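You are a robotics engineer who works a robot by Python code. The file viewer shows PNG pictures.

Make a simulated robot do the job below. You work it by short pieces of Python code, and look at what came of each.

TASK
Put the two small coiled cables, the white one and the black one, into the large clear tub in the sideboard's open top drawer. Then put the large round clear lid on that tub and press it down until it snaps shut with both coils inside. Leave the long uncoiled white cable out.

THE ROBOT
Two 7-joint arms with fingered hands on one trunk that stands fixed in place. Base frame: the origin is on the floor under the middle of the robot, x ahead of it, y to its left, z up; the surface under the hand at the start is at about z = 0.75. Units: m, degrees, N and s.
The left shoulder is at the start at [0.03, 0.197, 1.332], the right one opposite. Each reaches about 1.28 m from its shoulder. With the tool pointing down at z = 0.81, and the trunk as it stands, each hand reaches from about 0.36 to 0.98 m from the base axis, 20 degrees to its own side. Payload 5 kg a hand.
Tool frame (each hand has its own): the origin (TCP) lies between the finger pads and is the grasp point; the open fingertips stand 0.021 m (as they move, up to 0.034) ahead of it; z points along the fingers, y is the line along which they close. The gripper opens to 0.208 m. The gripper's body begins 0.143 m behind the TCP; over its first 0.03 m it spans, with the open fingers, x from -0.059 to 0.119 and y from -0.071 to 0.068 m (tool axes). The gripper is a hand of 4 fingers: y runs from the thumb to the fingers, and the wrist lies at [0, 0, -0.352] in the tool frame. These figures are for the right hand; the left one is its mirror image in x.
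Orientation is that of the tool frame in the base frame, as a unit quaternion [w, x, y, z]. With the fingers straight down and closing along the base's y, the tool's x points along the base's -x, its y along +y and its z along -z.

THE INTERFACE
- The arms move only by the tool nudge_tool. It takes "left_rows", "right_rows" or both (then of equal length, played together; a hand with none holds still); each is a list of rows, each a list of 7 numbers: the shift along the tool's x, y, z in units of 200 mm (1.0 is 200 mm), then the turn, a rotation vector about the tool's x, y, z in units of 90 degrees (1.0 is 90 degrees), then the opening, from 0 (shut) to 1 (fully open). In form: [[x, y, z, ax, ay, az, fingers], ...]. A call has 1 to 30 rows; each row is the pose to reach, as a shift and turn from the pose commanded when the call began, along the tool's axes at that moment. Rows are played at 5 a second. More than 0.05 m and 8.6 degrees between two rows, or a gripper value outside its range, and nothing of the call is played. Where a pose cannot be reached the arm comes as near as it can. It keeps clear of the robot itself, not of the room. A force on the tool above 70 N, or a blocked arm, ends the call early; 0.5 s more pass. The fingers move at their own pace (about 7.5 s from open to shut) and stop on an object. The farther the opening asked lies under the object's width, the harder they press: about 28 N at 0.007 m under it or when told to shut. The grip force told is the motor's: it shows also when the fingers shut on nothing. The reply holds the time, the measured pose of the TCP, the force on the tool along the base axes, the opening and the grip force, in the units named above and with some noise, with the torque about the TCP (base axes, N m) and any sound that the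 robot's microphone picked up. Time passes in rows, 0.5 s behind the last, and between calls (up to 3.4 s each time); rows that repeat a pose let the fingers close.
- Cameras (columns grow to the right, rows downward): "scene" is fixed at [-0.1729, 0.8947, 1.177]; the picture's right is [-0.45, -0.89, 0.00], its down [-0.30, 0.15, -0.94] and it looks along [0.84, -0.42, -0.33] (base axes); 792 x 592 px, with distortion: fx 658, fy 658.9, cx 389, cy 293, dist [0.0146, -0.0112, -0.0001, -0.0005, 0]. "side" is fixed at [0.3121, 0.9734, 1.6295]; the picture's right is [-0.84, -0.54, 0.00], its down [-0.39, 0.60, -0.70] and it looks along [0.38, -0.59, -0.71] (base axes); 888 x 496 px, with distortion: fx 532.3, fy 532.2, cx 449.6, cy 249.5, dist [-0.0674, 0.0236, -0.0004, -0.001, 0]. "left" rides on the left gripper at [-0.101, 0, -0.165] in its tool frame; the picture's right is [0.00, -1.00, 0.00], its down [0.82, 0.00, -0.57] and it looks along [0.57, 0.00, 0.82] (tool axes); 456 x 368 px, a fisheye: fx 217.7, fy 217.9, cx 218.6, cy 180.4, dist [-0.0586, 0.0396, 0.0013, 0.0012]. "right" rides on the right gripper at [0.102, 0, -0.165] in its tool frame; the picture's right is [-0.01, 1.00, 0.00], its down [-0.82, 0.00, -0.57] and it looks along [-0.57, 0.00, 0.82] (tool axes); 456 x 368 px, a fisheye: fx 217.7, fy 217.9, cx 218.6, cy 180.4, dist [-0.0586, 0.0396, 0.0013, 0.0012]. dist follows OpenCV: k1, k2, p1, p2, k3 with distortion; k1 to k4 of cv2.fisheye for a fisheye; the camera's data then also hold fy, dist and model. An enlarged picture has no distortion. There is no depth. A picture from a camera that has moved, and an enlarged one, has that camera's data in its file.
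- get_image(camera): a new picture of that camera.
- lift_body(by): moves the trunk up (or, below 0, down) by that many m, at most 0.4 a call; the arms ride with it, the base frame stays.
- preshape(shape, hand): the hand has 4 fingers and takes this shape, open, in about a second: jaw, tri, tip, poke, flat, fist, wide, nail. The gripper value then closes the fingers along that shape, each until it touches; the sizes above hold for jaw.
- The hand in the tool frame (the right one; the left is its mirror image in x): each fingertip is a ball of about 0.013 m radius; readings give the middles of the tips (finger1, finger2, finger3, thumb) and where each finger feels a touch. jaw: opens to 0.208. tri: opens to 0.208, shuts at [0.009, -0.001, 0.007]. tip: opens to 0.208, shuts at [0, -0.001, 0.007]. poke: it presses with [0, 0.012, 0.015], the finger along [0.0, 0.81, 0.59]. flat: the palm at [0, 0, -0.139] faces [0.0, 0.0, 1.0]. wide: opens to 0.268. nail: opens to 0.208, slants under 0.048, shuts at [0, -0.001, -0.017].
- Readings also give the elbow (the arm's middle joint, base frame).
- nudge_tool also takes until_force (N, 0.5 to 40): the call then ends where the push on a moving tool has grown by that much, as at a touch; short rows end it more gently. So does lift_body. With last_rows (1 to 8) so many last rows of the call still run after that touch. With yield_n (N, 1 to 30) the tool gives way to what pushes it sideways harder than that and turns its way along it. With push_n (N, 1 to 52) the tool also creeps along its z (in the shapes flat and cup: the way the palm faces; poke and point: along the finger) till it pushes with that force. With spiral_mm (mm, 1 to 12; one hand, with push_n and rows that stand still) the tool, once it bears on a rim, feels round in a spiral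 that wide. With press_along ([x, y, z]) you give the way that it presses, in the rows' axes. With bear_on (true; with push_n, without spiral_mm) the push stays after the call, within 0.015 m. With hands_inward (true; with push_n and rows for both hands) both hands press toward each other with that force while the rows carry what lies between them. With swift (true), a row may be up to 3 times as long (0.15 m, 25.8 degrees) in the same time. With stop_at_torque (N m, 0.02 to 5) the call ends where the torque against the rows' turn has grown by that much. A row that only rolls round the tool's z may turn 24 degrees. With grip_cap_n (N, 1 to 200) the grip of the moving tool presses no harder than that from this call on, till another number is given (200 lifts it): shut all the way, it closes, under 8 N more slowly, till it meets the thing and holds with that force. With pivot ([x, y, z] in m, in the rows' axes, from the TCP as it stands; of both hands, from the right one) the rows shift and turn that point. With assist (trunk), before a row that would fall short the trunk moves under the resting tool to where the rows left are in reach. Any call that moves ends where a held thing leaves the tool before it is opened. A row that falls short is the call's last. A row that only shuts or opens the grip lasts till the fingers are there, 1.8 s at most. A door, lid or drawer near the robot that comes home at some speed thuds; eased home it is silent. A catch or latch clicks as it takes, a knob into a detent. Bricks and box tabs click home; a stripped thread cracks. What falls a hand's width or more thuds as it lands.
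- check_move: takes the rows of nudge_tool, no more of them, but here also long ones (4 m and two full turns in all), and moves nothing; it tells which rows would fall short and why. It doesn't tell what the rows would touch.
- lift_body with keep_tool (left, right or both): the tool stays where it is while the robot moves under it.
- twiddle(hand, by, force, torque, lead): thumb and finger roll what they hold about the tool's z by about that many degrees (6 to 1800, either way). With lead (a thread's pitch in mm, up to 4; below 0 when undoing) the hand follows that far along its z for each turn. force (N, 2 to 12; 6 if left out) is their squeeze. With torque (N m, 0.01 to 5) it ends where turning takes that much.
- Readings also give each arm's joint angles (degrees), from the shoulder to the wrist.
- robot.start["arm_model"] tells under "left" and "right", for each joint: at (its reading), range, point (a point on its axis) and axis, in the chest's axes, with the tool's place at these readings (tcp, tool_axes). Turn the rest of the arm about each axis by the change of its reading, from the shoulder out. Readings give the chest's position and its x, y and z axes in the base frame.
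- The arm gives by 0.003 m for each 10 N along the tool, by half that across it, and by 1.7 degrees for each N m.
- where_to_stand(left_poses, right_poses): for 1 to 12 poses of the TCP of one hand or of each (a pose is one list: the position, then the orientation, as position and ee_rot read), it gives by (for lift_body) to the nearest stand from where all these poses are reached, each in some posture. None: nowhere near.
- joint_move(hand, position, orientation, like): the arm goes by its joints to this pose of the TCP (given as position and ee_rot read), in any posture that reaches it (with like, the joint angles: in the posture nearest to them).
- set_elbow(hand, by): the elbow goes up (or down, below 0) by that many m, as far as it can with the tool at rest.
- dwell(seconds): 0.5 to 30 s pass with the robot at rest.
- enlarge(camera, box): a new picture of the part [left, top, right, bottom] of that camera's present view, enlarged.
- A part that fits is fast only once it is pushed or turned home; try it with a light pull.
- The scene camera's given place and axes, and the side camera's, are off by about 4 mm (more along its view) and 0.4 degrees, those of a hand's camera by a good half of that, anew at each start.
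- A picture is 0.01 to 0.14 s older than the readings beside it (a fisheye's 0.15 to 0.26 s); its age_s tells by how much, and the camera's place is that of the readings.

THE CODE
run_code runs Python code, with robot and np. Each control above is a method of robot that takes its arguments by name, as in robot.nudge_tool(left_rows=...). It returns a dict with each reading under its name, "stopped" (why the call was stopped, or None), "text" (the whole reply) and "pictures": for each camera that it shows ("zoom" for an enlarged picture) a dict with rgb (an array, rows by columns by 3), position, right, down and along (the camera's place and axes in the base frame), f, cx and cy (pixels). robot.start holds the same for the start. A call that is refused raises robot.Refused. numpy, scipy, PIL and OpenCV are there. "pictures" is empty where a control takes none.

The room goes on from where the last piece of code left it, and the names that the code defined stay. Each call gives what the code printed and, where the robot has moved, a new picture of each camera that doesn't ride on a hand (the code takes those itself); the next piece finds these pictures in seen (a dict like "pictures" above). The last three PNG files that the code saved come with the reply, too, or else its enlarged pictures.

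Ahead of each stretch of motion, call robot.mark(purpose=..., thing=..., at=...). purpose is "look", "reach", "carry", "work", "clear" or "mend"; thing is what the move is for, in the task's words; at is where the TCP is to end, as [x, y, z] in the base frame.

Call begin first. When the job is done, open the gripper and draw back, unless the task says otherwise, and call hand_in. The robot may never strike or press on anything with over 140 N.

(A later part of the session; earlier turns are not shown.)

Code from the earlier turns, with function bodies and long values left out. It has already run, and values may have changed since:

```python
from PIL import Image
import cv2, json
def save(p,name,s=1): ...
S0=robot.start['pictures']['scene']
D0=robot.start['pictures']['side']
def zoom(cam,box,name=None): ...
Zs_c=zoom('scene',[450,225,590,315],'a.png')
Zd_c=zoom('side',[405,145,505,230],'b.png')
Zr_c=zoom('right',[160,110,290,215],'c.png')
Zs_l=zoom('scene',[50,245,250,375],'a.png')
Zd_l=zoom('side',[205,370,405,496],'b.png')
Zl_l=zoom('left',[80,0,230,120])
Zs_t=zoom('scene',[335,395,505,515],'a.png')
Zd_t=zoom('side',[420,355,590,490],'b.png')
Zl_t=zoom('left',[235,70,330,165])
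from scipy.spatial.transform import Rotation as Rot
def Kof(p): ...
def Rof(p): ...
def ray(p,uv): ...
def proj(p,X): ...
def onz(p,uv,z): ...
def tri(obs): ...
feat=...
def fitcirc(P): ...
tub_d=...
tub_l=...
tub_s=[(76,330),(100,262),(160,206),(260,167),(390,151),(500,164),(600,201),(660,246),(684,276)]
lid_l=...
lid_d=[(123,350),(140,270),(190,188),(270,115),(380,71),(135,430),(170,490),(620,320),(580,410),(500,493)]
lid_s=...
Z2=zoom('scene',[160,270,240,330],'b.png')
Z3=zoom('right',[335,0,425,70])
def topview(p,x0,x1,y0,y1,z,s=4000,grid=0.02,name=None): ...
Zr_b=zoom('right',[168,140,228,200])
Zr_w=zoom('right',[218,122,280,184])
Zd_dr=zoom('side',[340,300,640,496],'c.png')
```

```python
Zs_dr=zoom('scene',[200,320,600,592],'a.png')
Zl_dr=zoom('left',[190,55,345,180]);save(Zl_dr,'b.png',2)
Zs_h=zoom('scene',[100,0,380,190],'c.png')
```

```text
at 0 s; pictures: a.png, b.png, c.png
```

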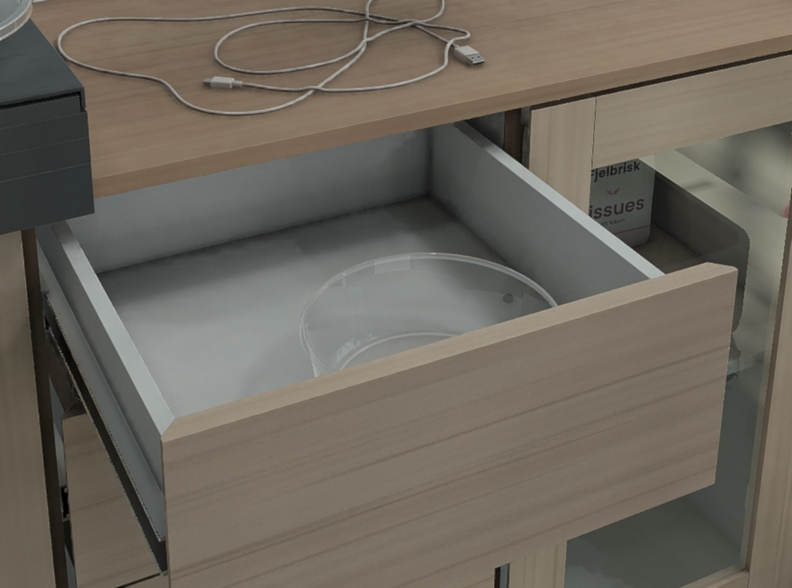

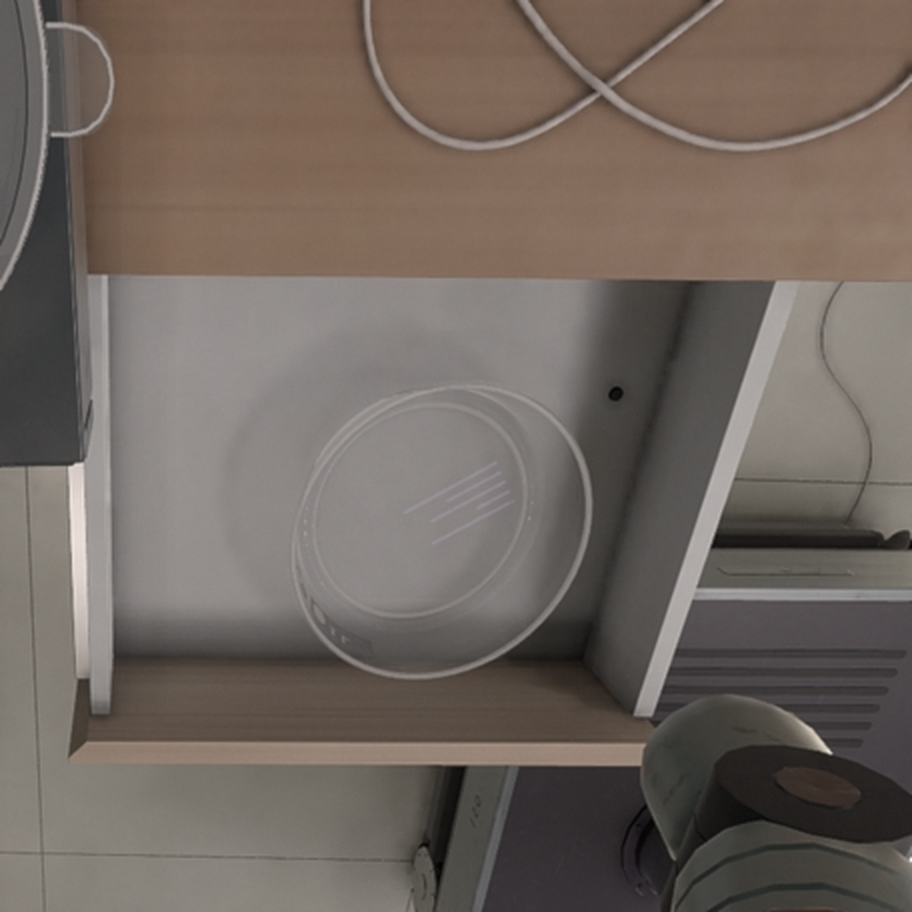

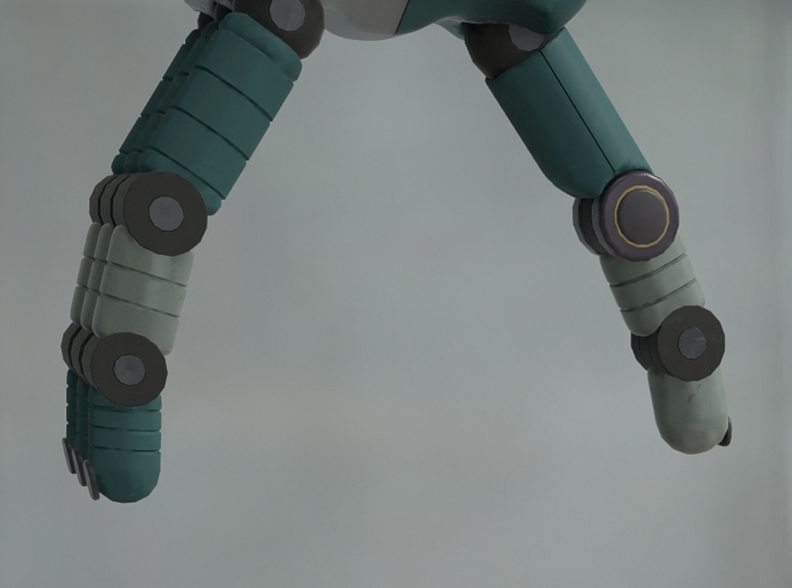

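```python
h=lambda a,b:(a/2-.25,b/2-.25)
feat2={
'rwall_top_in_front':[(Zd_t,(712,105)),(Zl_t,h(680,827)),(Z3,h(342,151))],
'rwall_top_out_front':[(Zd_t,(720,86)),(Zl_t,h(711,829)),(Z3,h(312,151))],
'front_top_right_in':[(Zs_dr,(706,263)),(Zd_t,(737,63)),(Z3,h(413,60))],
'front_top_right_out':[(Zs_dr,(737,268)),(Zd_t,(769,58))],
'front_top_left_out':[(Zs_dr,(162,440)),(Zl_dr,h(69,758))],
'front_top_left_in':[(Zs_dr,(175,418)),(Zl_dr,h(86,740))],
'floor_front_right':[(Zl_t,h(598,733))  ,(Zl_dr,h(585,660)),(Zd_t,(672,177))],
'floor_front_left':[(Zl_dr,h(113,657)),(Z3,h(810,290))],
'rail_top_back_in':[(Zs_c,(370,74)),(Zr_c,(87,406))],
'rail_top_back_out':[(Zs_c,(397,70)),(Zr_c,(68,406))],
'backrail_top_in':[(Zs_c,(384,99)),(Zr_c,(90,385))],
'tabtip':[(Z2,(683,224)),(Zl_l,h(828,512))],
'tab_near':[(Z2,(560,268)),(Zl_l,h(777,557))],
}
for k,o in feat2.items(): print(k,*tri(o))
print('top edge',onz(Zl_dr,[h(100,274),h(900,281)],0.752),onz(Zd_dr,[(180,333),(430,10)],0.752))
def onx(p,uv,x):
    d=np.atleast_2d(ray(p,uv)); t=(x-p['position'][0])/d[:,0]; return p['position']+d*t[:,None]
lp=np.array(robot.start['left_position'])
print(onx(Zs_h,[(286,13),(165,213),(129,370)],lp[0]-0.037-0.015)-lp, onx(Zs_h,[(124,470)],lp[0]-0.037)-lp)
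print(onx(Zs_h,[(525,35),(642,216),(694,343)],lp[0]-0.015)-lp, onx(Zs_h,[(691,420)],lp[0])-lp)
def Rdown(yaw):  # yaw = heading of the tool's y in the base
    a=np.radians(yaw);y=np.array([np.cos(a),np.sin(a),0]);z=np.array([0,0,-1.]);return Rot.from_matrix(np.c_[np.cross(y,z),y,z])
def q_of(R): x,y,z,w=R.as_quat();return [w,x,y,z]
def R_of(q): return Rot.from_quat([q[1],q[2],q[3],q[0]])
def pose(p,R): return [float(v) for v in list(p)+q_of(R)]
for nm,p,yw in [('w',(0.906,0.131,0.775),85),('b',(0.885,0.02,0.775),150),('b2',(0.906,0.04,0.775),100),('wup',(0.906,0.131,0.87),85),('tub',(0.487,0.518,0.64),85),('tub60',(0.487,0.518,0.64),60),('tub110',(0.487,0.518,0.64),110),('tubup',(0.487,0.518,0.85),85)]:
    r=robot.where_to_stand(right_poses=[pose(p,Rdown(yw))]);print(nm,r['text'])
for nm,p,yw in [('lid',(0.697,0.82,0.885),60),('lidup',(0.697,0.82,0.95),60),('tub',(0.487,0.518,0.67),60)]:
    r=robot.where_to_stand(left_poses=[pose(p,Rdown(yw))]);print(nm,r['text'])
```

```text
rwall_top_in_front [0.387  0.3792 0.6942] [0.002  0.0023 0.0023]
rwall_top_out_front [0.3871 0.3665 0.6947] [0.0023 0.0033 0.0024]
front_top_right_in [0.3868 0.3717 0.7299] [0.0031 0.005  0.0025]
front_top_right_out [0.3696 0.3629 0.7352] [0.0025 0.0025]
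front_top_left_out [0.3751 0.7432 0.7331] [0.0001 0.0001]
front_top_left_in [0.3882 0.732  0.7338] [0.0003 0.0003]
floor_front_right [0.3933 0.3894 0.6261] [0.0007 0.0004 0.0002]
floor_front_left [0.3844 0.7196 0.6041] [0.0006 0.0006]
rail_top_back_in [ 1.0273 -0.0322  0.801 ] [0.0015 0.0015]
rail_top_back_out [ 1.028  -0.0467  0.8007] [0.0011 0.0011]
backrail_top_in [ 1.0125 -0.0291  0.794 ] [0.001 0.001]
tabtip [0.6999 0.7066 0.8697] [0.0001 0.0001]
tab_near [0.6858 0.727  0.871 ] [0.0003 0.0003]
top edge [[0.637  0.7172 0.752 ]
 [0.636  0.3573 0.752 ]] [[0.6286 0.6865 0.752 ]
 [0.6249 0.3447 0.752 ]]
[[-0.052   0.049   0.1439]
 [-0.052   0.0956  0.0799]
 [-0.052   0.1133  0.0287]] [[-0.037   0.1173 -0.0071]]
[[-0.015  -0.0475  0.1425]
 [-0.015  -0.0927  0.0774]
 [-0.015  -0.1141  0.0275]] [[ 0.     -0.1182 -0.0055]]
w by: None
b by: None
b2 by: None
wup by: None
tub by: None
tub60 by: None
tub110 by: None
tubup by: -0.1
lid by: None
lidup by: None
tub by: 0.0
at 0 s; pictures: scene, side
```

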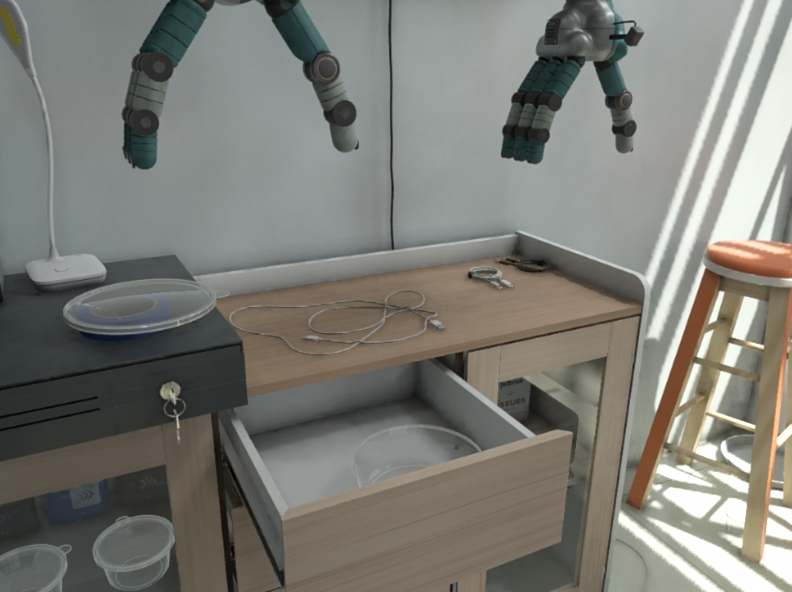

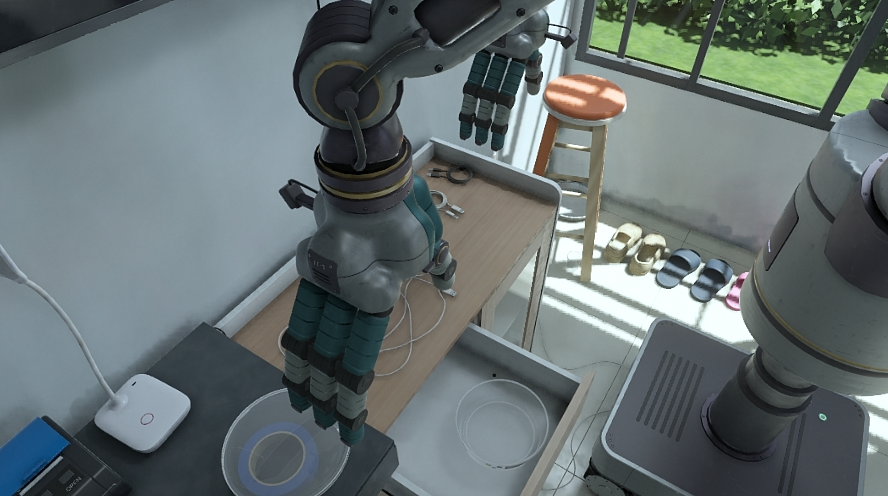

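```python
cmd={hd:[np.array(robot.start[hd+'_position']),R_of(robot.start[hd+'_ee_rot']),1.0] for hd in ('left','right')}
def row(base,p,R,g):
    p0,R0=base[0],base[1]
    return [float(v) for v in list(R0.inv().apply(np.array(p)-p0)/0.2)+list((R0.inv()*R).as_rotvec(degrees=True)/90)+[g]]
def lean(R,heading,deg):  # fingers point out toward heading by deg
    a=np.radians(heading);ax=np.array([np.sin(a),-np.cos(a),0]);return Rot.from_rotvec(ax*np.radians(deg))*R
print(lean(Rdown(90),0,10).apply([0,0,1]))
def chk(L=None,R=None):
    kw={}
    if L: kw['left_rows']=[row(cmd['left'],p,r,1) for p,r in L]
    if R: kw['right_rows']=[row(cmd['right'],p,r,1) for p,r in R]
    try: return robot.check_move(**kw)['text']
    except robot.Refused as e: return 'REF '+str(e)
Lp=((0.66,0.80,1.03),Rdown(60))
print('R white',chk(R=[((0.906,0.131,0.775),Rdown(85))]))
print('R black',chk(R=[((0.896,0.037,0.775),Rdown(110))]))
for ln in (0,8,15):
    print('R tub',ln,chk(L=[Lp,Lp],R=[((0.487,0.518,0.85),lean(Rdown(85),57,ln)),((0.487,0.518,0.64),lean(Rdown(85),57,ln))]))
Rp=((0.62,-0.30,1.033),Rdown(90))
print('L white',chk(L=[((0.7,0.5,1.0),Rdown(85)),((0.906,0.131,0.775),Rdown(85))],R=[Rp,Rp]))
print('L black',chk(L=[((0.7,0.5,1.0),Rdown(85)),((0.896,0.037,0.775),Rdown(110))],R=[Rp,Rp]))
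print('L lid',chk(L=[((0.697,0.82,0.95),Rdown(60)),((0.697,0.82,0.875),Rdown(60))]))
print('L tub',chk(L=[((0.487,0.518,0.85),Rdown(60)),((0.487,0.518,0.64),Rdown(60))]))
for nm,p,yw in [('w',(0.906,0.131,0.775),85),('b',(0.896,0.037,0.775),110)]:
    r=robot.where_to_stand(left_poses=[pose(p,Rdown(yw))]);print(nm,r['text'])
```

```text
[ 0.1736  0.     -0.9848]
R white right hand would fall short: row 1 (row 1: the arm is stretched; short by 0.044 m and 1.0 degrees; no clear posture reaches the last pose from here; it does with the tool turned by [19.0, -23.0, 0.0] degrees about the base axes; with assist the robot looks for a place from which the rows are in reach)
right fingertips at the last pose, as now bent (base frame): [[0.878, 0.25, 0.768], [0.915, 0.247, 0.768], [0.952, 0.244, 0.768], [0.895, 0.013, 0.77]]
R black every row is in reach
right fingertips at the last pose, as now bent (base frame): [[0.82, 0.134, 0.767], [0.855, 0.146, 0.767], [0.89, 0.159, 0.767], [0.936, -0.074, 0.77]]
R tub 0 every row is in reach
left fingertips at the last pose, as now bent (base frame): [[0.749, 0.882, 1.025], [0.717, 0.9, 1.025], [0.685, 0.919, 1.025], [0.599, 0.695, 1.026]]
right fingertips at the last pose, as now bent (base frame): [[0.459, 0.637, 0.632], [0.495, 0.633, 0.633], [0.532, 0.63, 0.633], [0.475, 0.399, 0.635]]
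R tub 8 every row is in reach
left fingertips at the last pose, as now bent (base frame): [[0.749, 0.882, 1.025], [0.717, 0.9, 1.025], [0.685, 0.919, 1.025], [0.599, 0.695, 1.026]]
right fingertips at the last pose, as now bent (base frame): [[0.459, 0.637, 0.644], [0.496, 0.634, 0.647], [0.532, 0.63, 0.649], [0.476, 0.401, 0.62]]
R tub 15 every row is in reach
left fingertips at the last pose, as now bent (base frame): [[0.749, 0.882, 1.025], [0.717, 0.9, 1.025], [0.685, 0.919, 1.025], [0.599, 0.695, 1.026]]
right fingertips at the last pose, as now bent (base frame): [[0.458, 0.636, 0.655], [0.495, 0.632, 0.659], [0.531, 0.629, 0.664], [0.478, 0.404, 0.608]]
L white every row is in reach
left fingertips at the last pose, as now bent (base frame): [[0.954, 0.244, 0.769], [0.917, 0.247, 0.769], [0.88, 0.25, 0.769], [0.897, 0.011, 0.77]]
right fingertips at the last pose, as now bent (base frame): [[0.582, -0.185, 1.024], [0.619, -0.185, 1.024], [0.656, -0.185, 1.024], [0.619, -0.42, 1.027]]
L black every row is in reach
left fingertips at the last pose, as now bent (base frame): [[0.891, 0.159, 0.769], [0.857, 0.146, 0.769], [0.822, 0.134, 0.768], [0.938, -0.076, 0.77]]
right fingertips at the last pose, as now bent (base frame): [[0.582, -0.185, 1.024], [0.619, -0.185, 1.024], [0.656, -0.185, 1.024], [0.619, -0.42, 1.027]]
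L lid every row is in reach
left fingertips at the last pose, as now bent (base frame): [[0.787, 0.902, 0.87], [0.755, 0.92, 0.87], [0.723, 0.939, 0.87], [0.637, 0.715, 0.871]]
L tub every row is in reach
left fingertips at the last pose, as now bent (base frame): [[0.578, 0.6, 0.634], [0.546, 0.619, 0.634], [0.514, 0.637, 0.634], [0.428, 0.413, 0.635]]
w by: None
b by: None
at 0 s; pictures: scene, side
```

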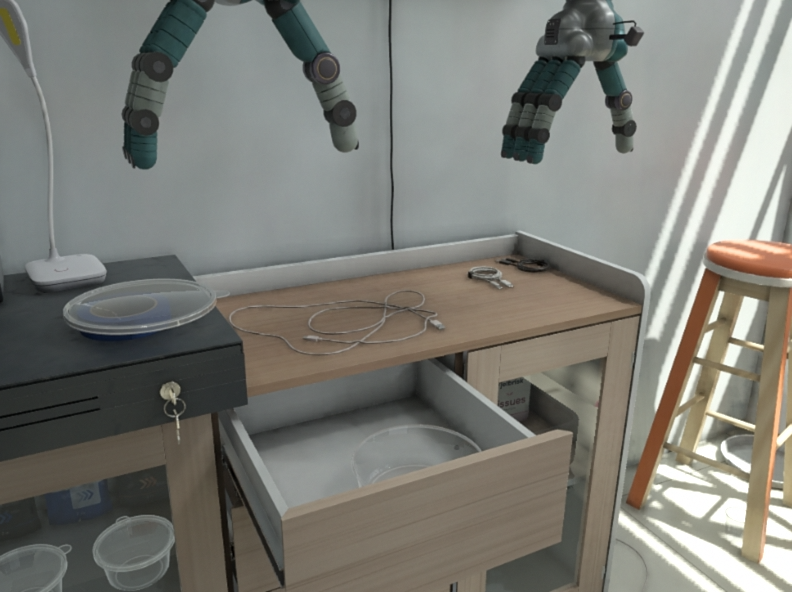

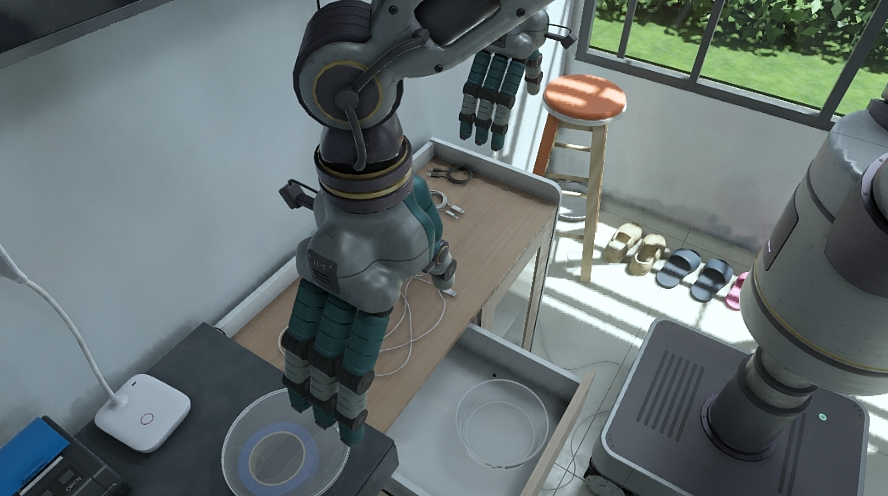

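```python
from scipy.interpolate import PchipInterpolator, CubicSpline
last=robot.start
def path(hd,wps,n,g=None,ease=True):
    """wps: list of (p,R); smooth path from the commanded pose; returns n poses"""
    p0,R0,g0=cmd[hd]
    P=np.array([p0]+[np.array(w[0],float) for w in wps])
    V=np.array([np.zeros(3)]+[(R0.inv()*w[1]).as_rotvec() for w in wps])
    d=np.maximum(np.linalg.norm(np.diff(P,axis=0),axis=1),0.3*np.linalg.norm(np.diff(V,axis=0),axis=1))+1e-6
    s=np.r_[0,np.cumsum(d)];s/=s[-1]
    f=PchipInterpolator(s,np.c_[P,V])
    t=np.arange(1,n+1)/n
    if ease:
        tt=np.linspace(0,1,1001);v=np.minimum(1,np.minimum(tt,1-tt)/0.25);v=0.08+np.sin(v*np.pi/2)**2;c=np.cumsum(v);c=(c-c[0])/(c[-1]-c[0]);t=np.interp(t,tt,c)
    Y=f(t)
    gs=np.full(n,g0) if g is None else (np.full(n,g) if np.isscalar(g) else np.array(g))
    return [(y[:3],R0*Rot.from_rotvec(y[3:]),float(gg)) for y,gg in zip(Y,gs)]
def steps(hd,ps):
    q=[tuple(cmd[hd])]+ps
    return max(np.linalg.norm(a[0]-b[0]) for a,b in zip(q,q[1:])),max(np.degrees((a[1].inv()*b[1]).magnitude()) for a,b in zip(q,q[1:]))
def rows_kw(L,R):
    kw={}
    if L: kw['left_rows']=[row(cmd['left'],*x) for x in L]
    if R: kw['right_rows']=[row(cmd['right'],*x) for x in R]
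    return kw
def show(r):
    print('\n'.join(l for l in r['text'].split('\n') if not l.startswith(('right_','chest axes','trunk'))))
def play(L=None,R=None,**k):
    global last
    r=robot.nudge_tool(**rows_kw(L,R),**k);last=r
    for hd,ps in (('left',L),('right',R)):
        if ps:
            if r['stopped'] or 'push_n' in k: cmd[hd]=[np.array(r[hd+'_position']),R_of(r[hd+'_ee_rot']),ps[-1][2]]
            else: cmd[hd]=list(ps[-1])
    print('stopped:',r['stopped']);show(r);return r
print('stool',tri([(S0,(760,255)),(D0,(585,95))]))
wc=np.array([0.9055,0.131]);yw=115
wp=wc+0.0305*np.array([np.cos(np.radians(yw)),np.sin(np.radians(yw))])
L=path('left',[((0.76,0.38,0.97),Rdown(103)),((wp[0]-0.008,wp[1]+0.012,0.86),Rdown(yw)),((wp[0],wp[1],0.80),Rdown(yw))],30,g=0.105)
R=path('right',[((0.60,-0.27,1.033),Rdown(90))],16);R+= [R[-1]]*14
print(steps('left',L),steps('right',R))
t=robot.check_move(**rows_kw(L,R))['text'];print(t)
if t.startswith('every row'):
    robot.mark(purpose='reach',thing='white coiled cable',at=[wp[0],wp[1],0.754])
    r=robot.preshape(shape='nail',hand='left');show(r)
    r=play(L,R)
    L1=robot.get_image(camera='left')['pictures']['left'];save(L1,'a.png',2)
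    Zs1=zoom('scene',[380,160,580,310],'b.png')
    Zd1=zoom('side',[350,120,520,240],'c.png')
```

```text
stool (array([ 0.7941, -0.5992,  0.7344]), array([0.0084, 0.0084]))
(np.float64(0.03565610951459954), np.float64(1.8422912329465861)) (np.float64(0.029514099168620186), np.float64(0.016141299712628683))
every row is in reach
left fingertips at the last pose, as now bent (base frame): [[0.877, 0.28, 0.794], [0.844, 0.264, 0.794], [0.81, 0.248, 0.794], [0.944, 0.049, 0.796]]
right fingertips at the last pose, as now bent (base frame): [[0.562, -0.155, 1.024], [0.599, -0.155, 1.024], [0.636, -0.155, 1.024], [0.599, -0.39, 1.027]]
time: 0.9
left_position: [0.5784, 0.6965, 1.0875]
left_ee_rot: [-0.001, 0.001, 1.0, -0.001]
left_ft_force: [-1.1, 0.1, 0.6]
left_ft_torque: [0.07, 0.02, 0.04]
left_gripper_width: 0.2079
left_finger_force: 0.0
left_shape: nail
left_fingertips: [[-0.0372, 0.1627, -0.0186], [-0.0006, 0.1171, 0.0082], [0.0371, 0.1635, -0.0176], [0.0003, -0.1199, 0.0066]]
left_joint angles: [26.4, 29.2, -17.3, 83.4, -8.2, 55.5, 53.3]
left_elbow: [0.2642, 0.456, 1.66]
chest position: [0.0072, 0.003, 1.3312]
stopped: None
time: 8.2
left_position: [0.8933, 0.1578, 0.8014]
left_ee_rot: [-0.001, -0.217, 0.976, 0.0]
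left_ft_force: [-0.9, 0.2, 0.2]
left_ft_torque: [0.0, 0.0, -0.01]
left_gripper_width: 0.0222
left_finger_force: 0.0
left_shape: nail
left_fingertips: [[-0.0366, 0.1634, -0.0196], [0.0, 0.0242, -0.0159], [0.0364, 0.1636, -0.0206], [0.0006, -0.0265, -0.0183]]
left_joint angles: [-6.6, 80.0, -20.8, 47.9, 0.6, 53.5, 117.3]
left_elbow: [0.5084, 0.1735, 1.3839]
left joints allow a turn about the tool's z of: [310.0, -60.0]
right joints allow a turn about the tool's z of: [320.0, -120.0]
chest position: [0.0062, -0.0015, 1.33]
at 8 s; pictures: scene, side, a.png, b.png, c.png
```

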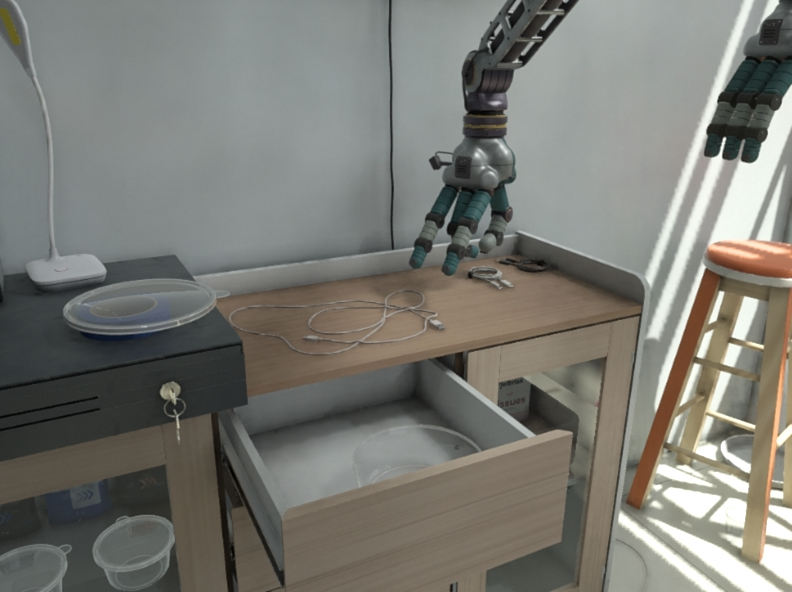

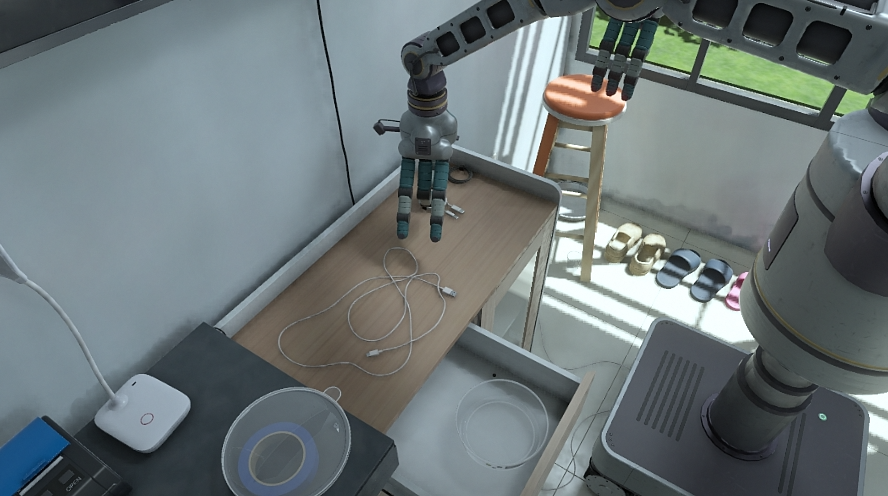

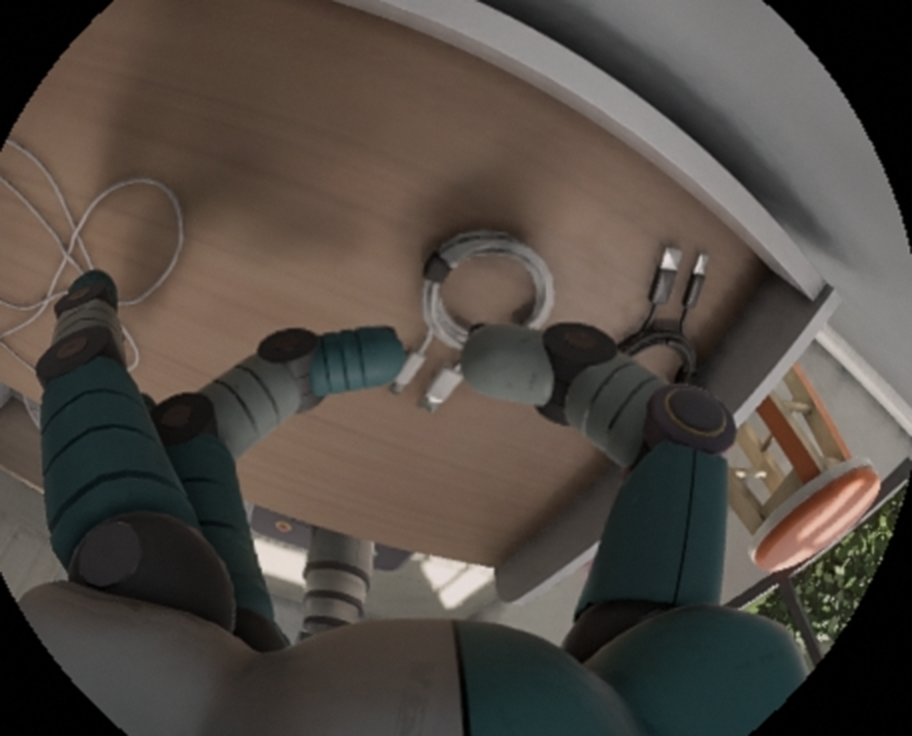

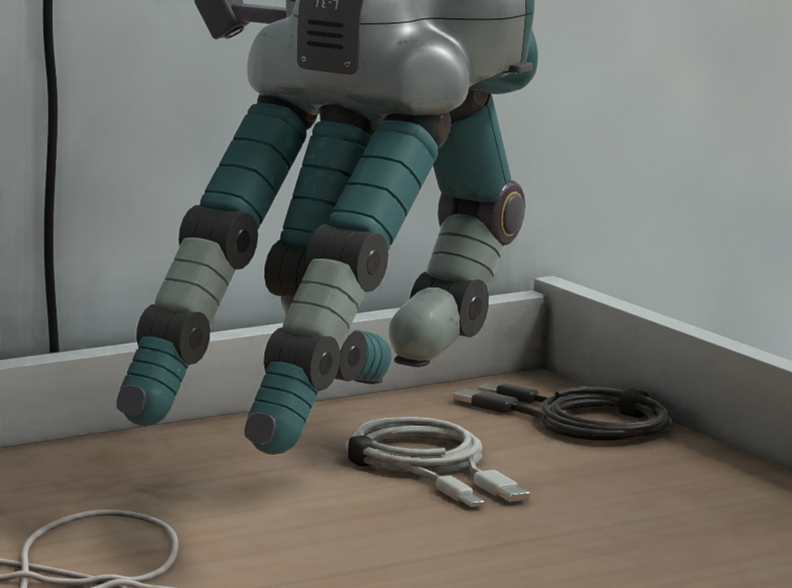

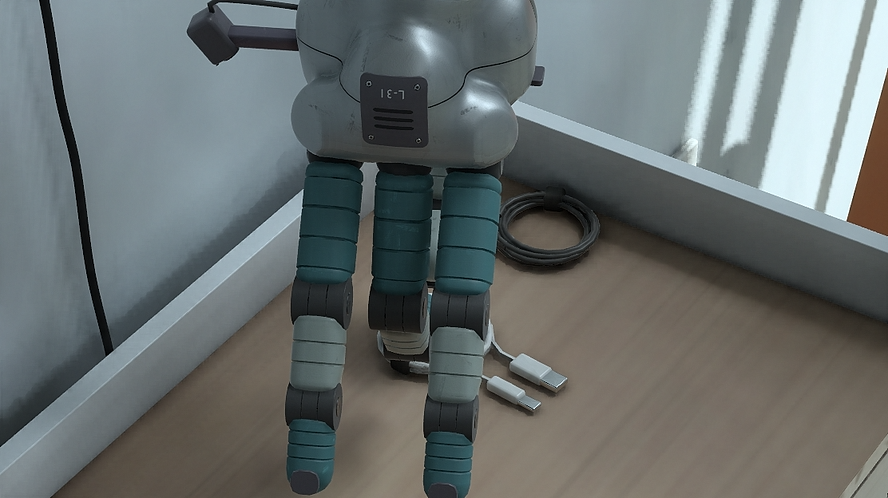

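```python
def planeview(p,O,ex,ey,u0,u1,v0,v1,s=4000,grid=0.02,name=None):
    W=int((u1-u0)*s);H=int((v1-v0)*s)
    U,V=np.meshgrid(u0+(np.arange(W)+.5)/s,v0+(np.arange(H)+.5)/s)
    X=np.array(O)+U.reshape(-1,1)*ex+V.reshape(-1,1)*ey
    uv=proj(p,X).reshape(H,W,2).astype(np.float32)
    im=cv2.remap(np.asarray(p['rgb']).astype(np.uint8),uv[...,0],uv[...,1],cv2.INTER_CUBIC);ov=im.copy()
    us=np.arange(np.ceil(u0/grid)*grid,u1,grid);vs=np.arange(np.ceil(v0/grid)*grid,v1,grid)
    for u in us: cv2.line(ov,(int((u-u0)*s),0),(int((u-u0)*s),H),(255,255,0),1)
    for v in vs: cv2.line(ov,(0,int((v-v0)*s)),(W,int((v-v0)*s)),(255,255,0),1)
    im=cv2.addWeighted(im,0.75,ov,0.25,0)
    for u in us: cv2.putText(im,'%.2f'%u,(int((u-u0)*s)+2,12),0,0.4,(255,255,0),1)
    for v in vs: cv2.putText(im,'%.2f'%v,(2,int((v-v0)*s)-2),0,0.4,(255,255,0),1)
    if name: Image.fromarray(im).save(name)
    return im
Zl1=zoom('left',[130,100,380,260])
Zl1w=zoom('left',[185,105,290,210])
Zl1b=zoom('left',[295,110,420,230])
pL=np.array(last['left_position']);RL=R_of(last['left_ee_rot'])
planeview(Zl1,pL,RL.apply([0,1,0]),RL.apply([0,0,1]),-0.12,0.09,-0.09,0.03,4200,name='a.png')
topview(Zl1w,0.80,0.96,0.04,0.20,0.757,5000,name='b.png')
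topview(Zl1b,0.86,1.02,-0.06,0.10,0.757,5000,name='c.png');
```

```text
at 8 s; pictures: a.png, b.png, c.png
```

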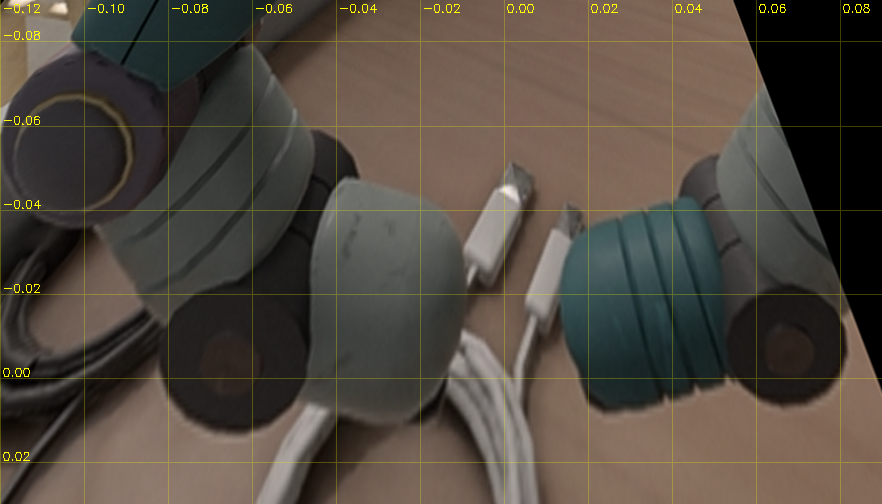

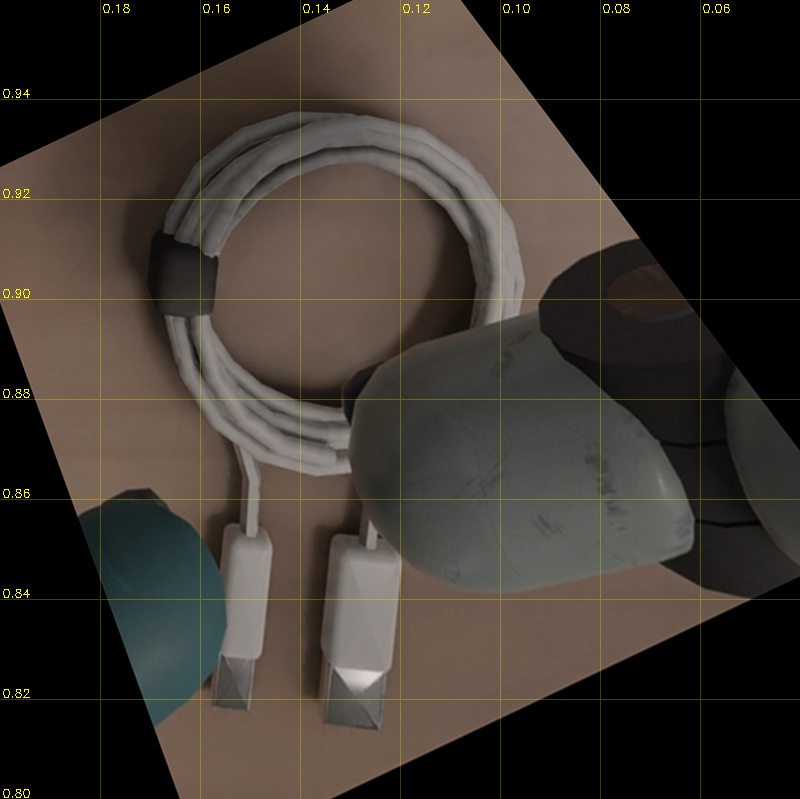

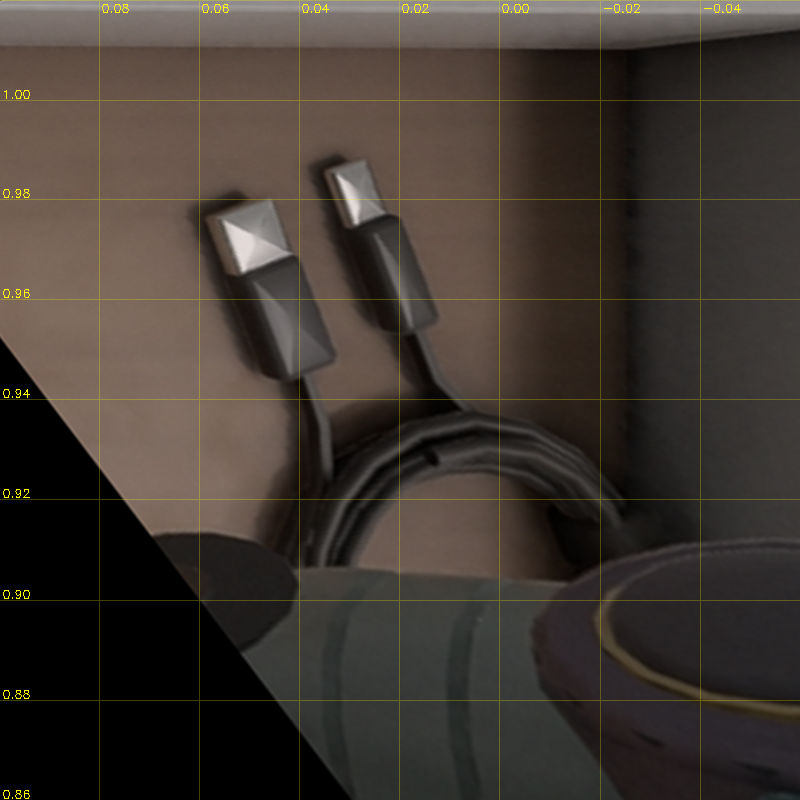

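```python
wc=np.array([0.9035,0.1315]);wp=wc+0.0315*np.array([np.cos(np.radians(yw)),np.sin(np.radians(yw))])
robot.mark(purpose='reach',thing='white coiled cable',at=[wp[0],wp[1],0.754])
L=path('left',[((wp[0],wp[1],0.775),Rdown(yw)),((wp[0],wp[1],0.750),Rdown(yw))],12)
r=play(L,until_force=4)
L2=robot.get_image(camera='left')['pictures']['left'];save(L2,'a.png',2)
Zs1=zoom('scene',[420,220,560,320],'b.png')
Zl2=zoom('left',[160,110,310,240]);save(Zl2,'c.png',2)
```

```text
stopped: stopped in row 12 (left hand): the force on the tool changed by as much as was asked; the commanded pose now lies on the row's line, as far along as the tool got
time: 11.6
left_position: [0.8908, 0.1599, 0.753]
left_ee_rot: [0.0, -0.217, 0.976, -0.003]
left_ft_force: [0.5, 0.0, 0.5]
left_ft_torque: [-0.02, -0.04, 0.04]
left_gripper_width: 0.022
left_finger_force: 0.2
left_shape: nail
left_fingertips: [[-0.0376, 0.1642, -0.0203], [0.0, 0.0242, -0.0159], [0.0364, 0.1636, -0.0206], [0.0005, -0.0253, -0.0184]]
left_touch: [-, -, -, [0.0006, -0.0584, -0.0098]]
left_joint angles: [-4.7, 84.3, -20.6, 44.6, 1.1, 52.1, 116.8]
left_elbow: [0.5108, 0.1765, 1.3476]
left joints allow a turn about the tool's z of: [310.0, -60.0]
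chest position: [0.0064, -0.0016, 1.33]
stopped in row 12 (left hand): the force on the tool changed by as much as was asked; the commanded pose now lies on the row's line, as far along as the tool got
at 12 s; pictures: scene, side, a.png, b.png, c.png
```

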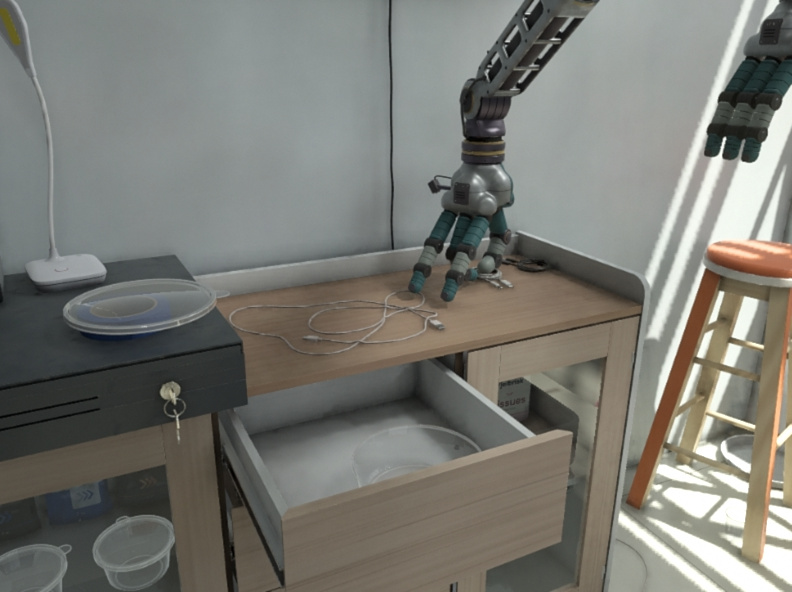

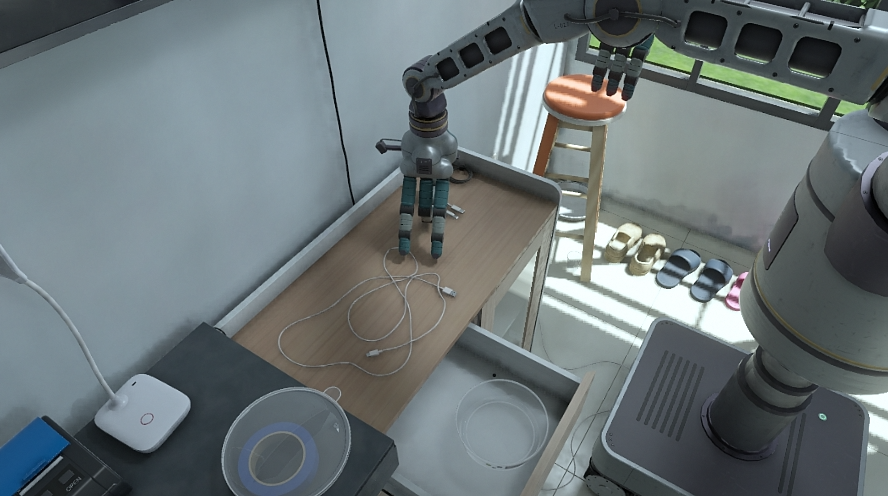

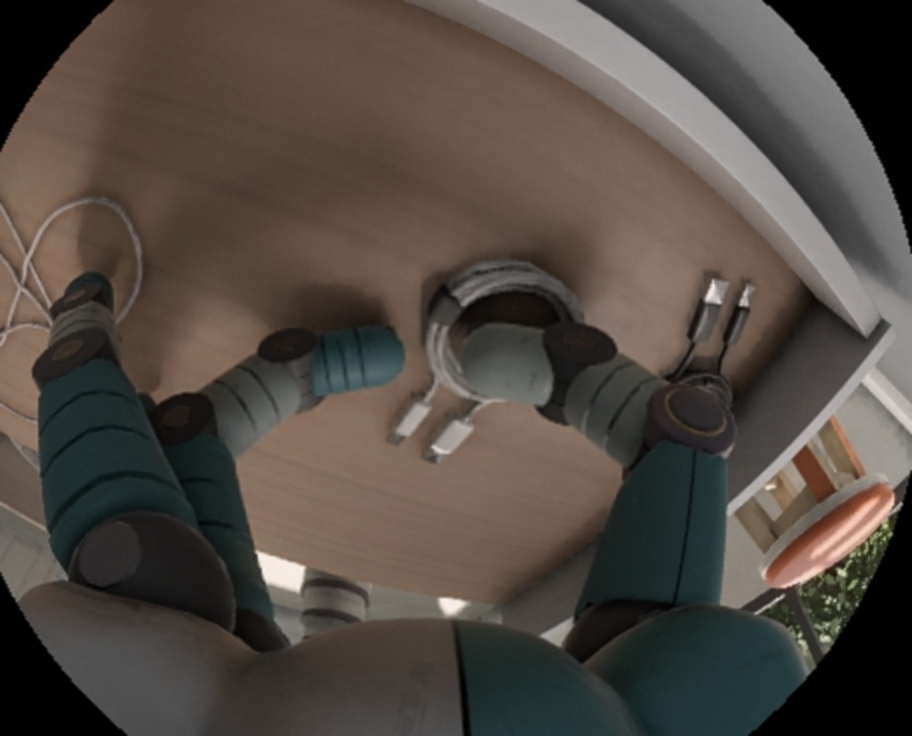

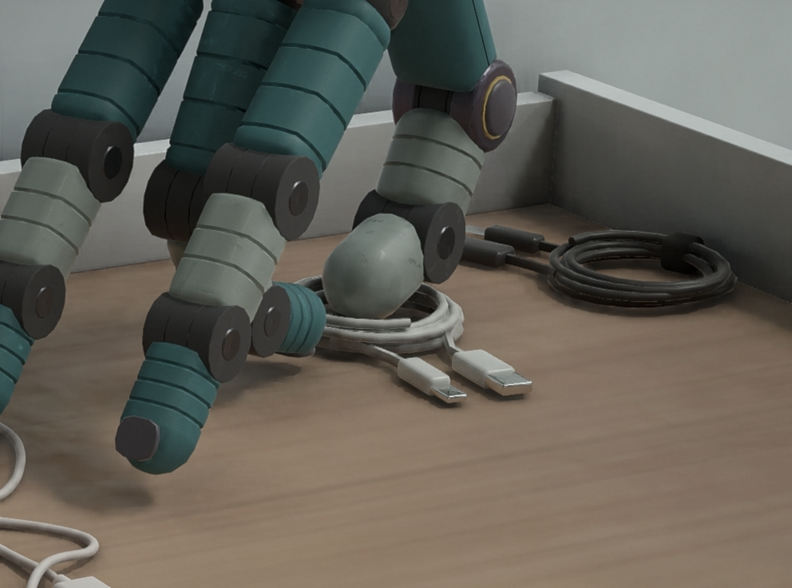

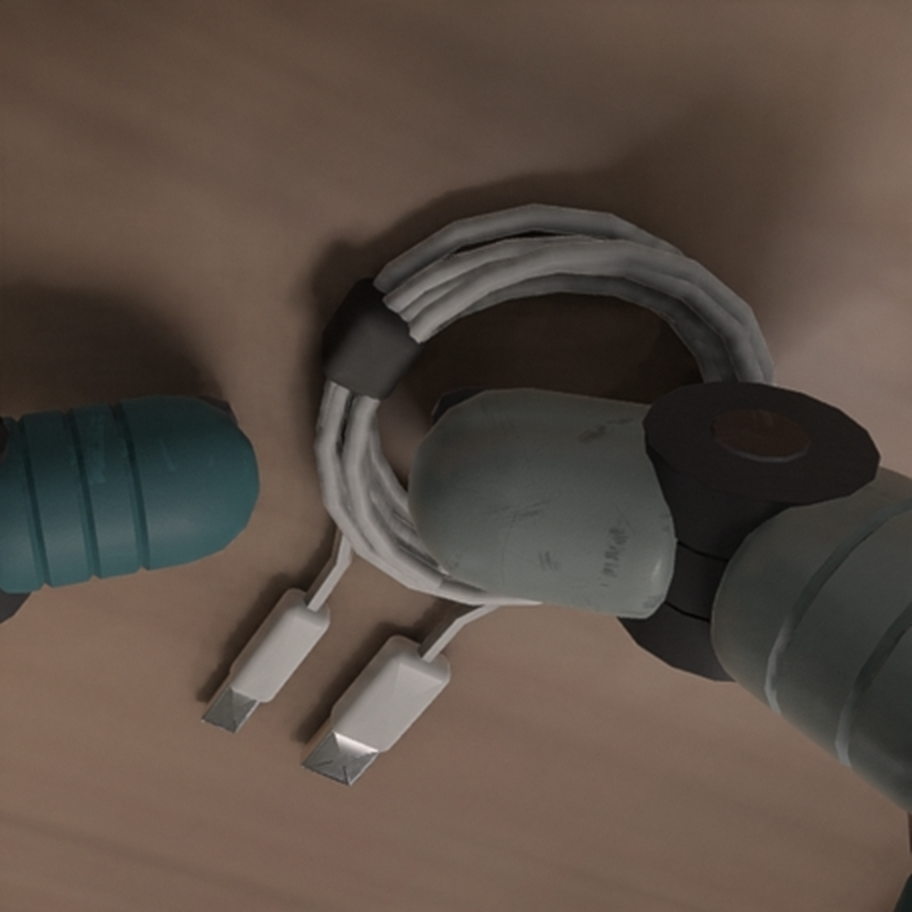

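```python
p=cmd['left'][0].copy();Rw=cmd['left'][1]
r=play([(p,Rw,0.0)]*3,grip_cap_n=6)
if r['left_gripper_width']>0.001 or True:
    Zl2=zoom('left',[160,110,310,240]);save(Zl2,'a.png',2)
if r['left_finger_force']>3:
    robot.mark(purpose='carry',thing='white coiled cable',at=[0.50,0.52,0.64])
    L=[(p+[0,0,dz],Rw,0.0) for dz in (0.004,0.011,0.019,0.028,0.038,0.048,0.055)]
    r=play(L)
    Zs1=zoom('scene',[420,200,560,300],'b.png')
    Zl3=zoom('left',[160,110,310,240]);save(Zl3,'c.png',2)
```

```text
stopped: None
time: 13.5
left_position: [0.8913, 0.1621, 0.7552]
left_ee_rot: [0.0, -0.217, 0.976, 0.007]
left_ft_force: [-0.7, 2.4, 5.2]
left_mean force: [-0.18, 0.22, 1.68]
left_ft_torque: [0.64, 0.35, 0.02]
left_gripper_width: 0.0031
left_finger_force: 5.8
left_shape: nail
left_fingertips: [[-0.037, 0.1453, -0.0048], [0.0001, 0.0138, -0.0161], [0.0371, 0.1422, -0.004], [0.0003, -0.0187, -0.0181]]
left_touch: [[-0.0372, 0.1434, 0.0073], [-0.0044, 0.0027, -0.0072], [0.0378, 0.1435, 0.0074], [-0.0023, -0.0082, -0.0043]]
left_joint angles: [-5.3, 84.6, -21.4, 44.2, 0.5, 52.6, 117.8]
left_elbow: [0.509, 0.1723, 1.3474]
left joints allow a turn about the tool's z of: [310.0, -60.0]
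chest position: [0.006, -0.0016, 1.33]
stopped: None
time: 15.7
left_position: [0.8913, 0.1586, 0.8081]
left_ee_rot: [0.001, -0.217, 0.976, 0.001]
left_ft_force: [0.2, 0.3, -1.1]
left_ft_torque: [0.02, 0.04, 0.0]
left_gripper_width: 0.0014
left_finger_force: 3.0
left_shape: nail
left_fingertips: [[-0.037, 0.1453, -0.0048], [-0.0007, 0.012, -0.0164], [0.0368, 0.1439, -0.0044], [0.0003, -0.0187, -0.0181]]
left_touch: [-, [-0.0083, 0.0024, -0.0046], -, [-0.0056, -0.0085, -0.0034]]
left_joint angles: [-7.3, 78.9, -21.3, 49.7, 0.9, 52.8, 117.3]
left_elbow: [0.5069, 0.173, 1.399]
left joints allow a turn about the tool's z of: [310.0, -60.0]
chest position: [0.0066, -0.0016, 1.3299]
at 16 s; pictures: scene, side, a.png, b.png, c.png
```

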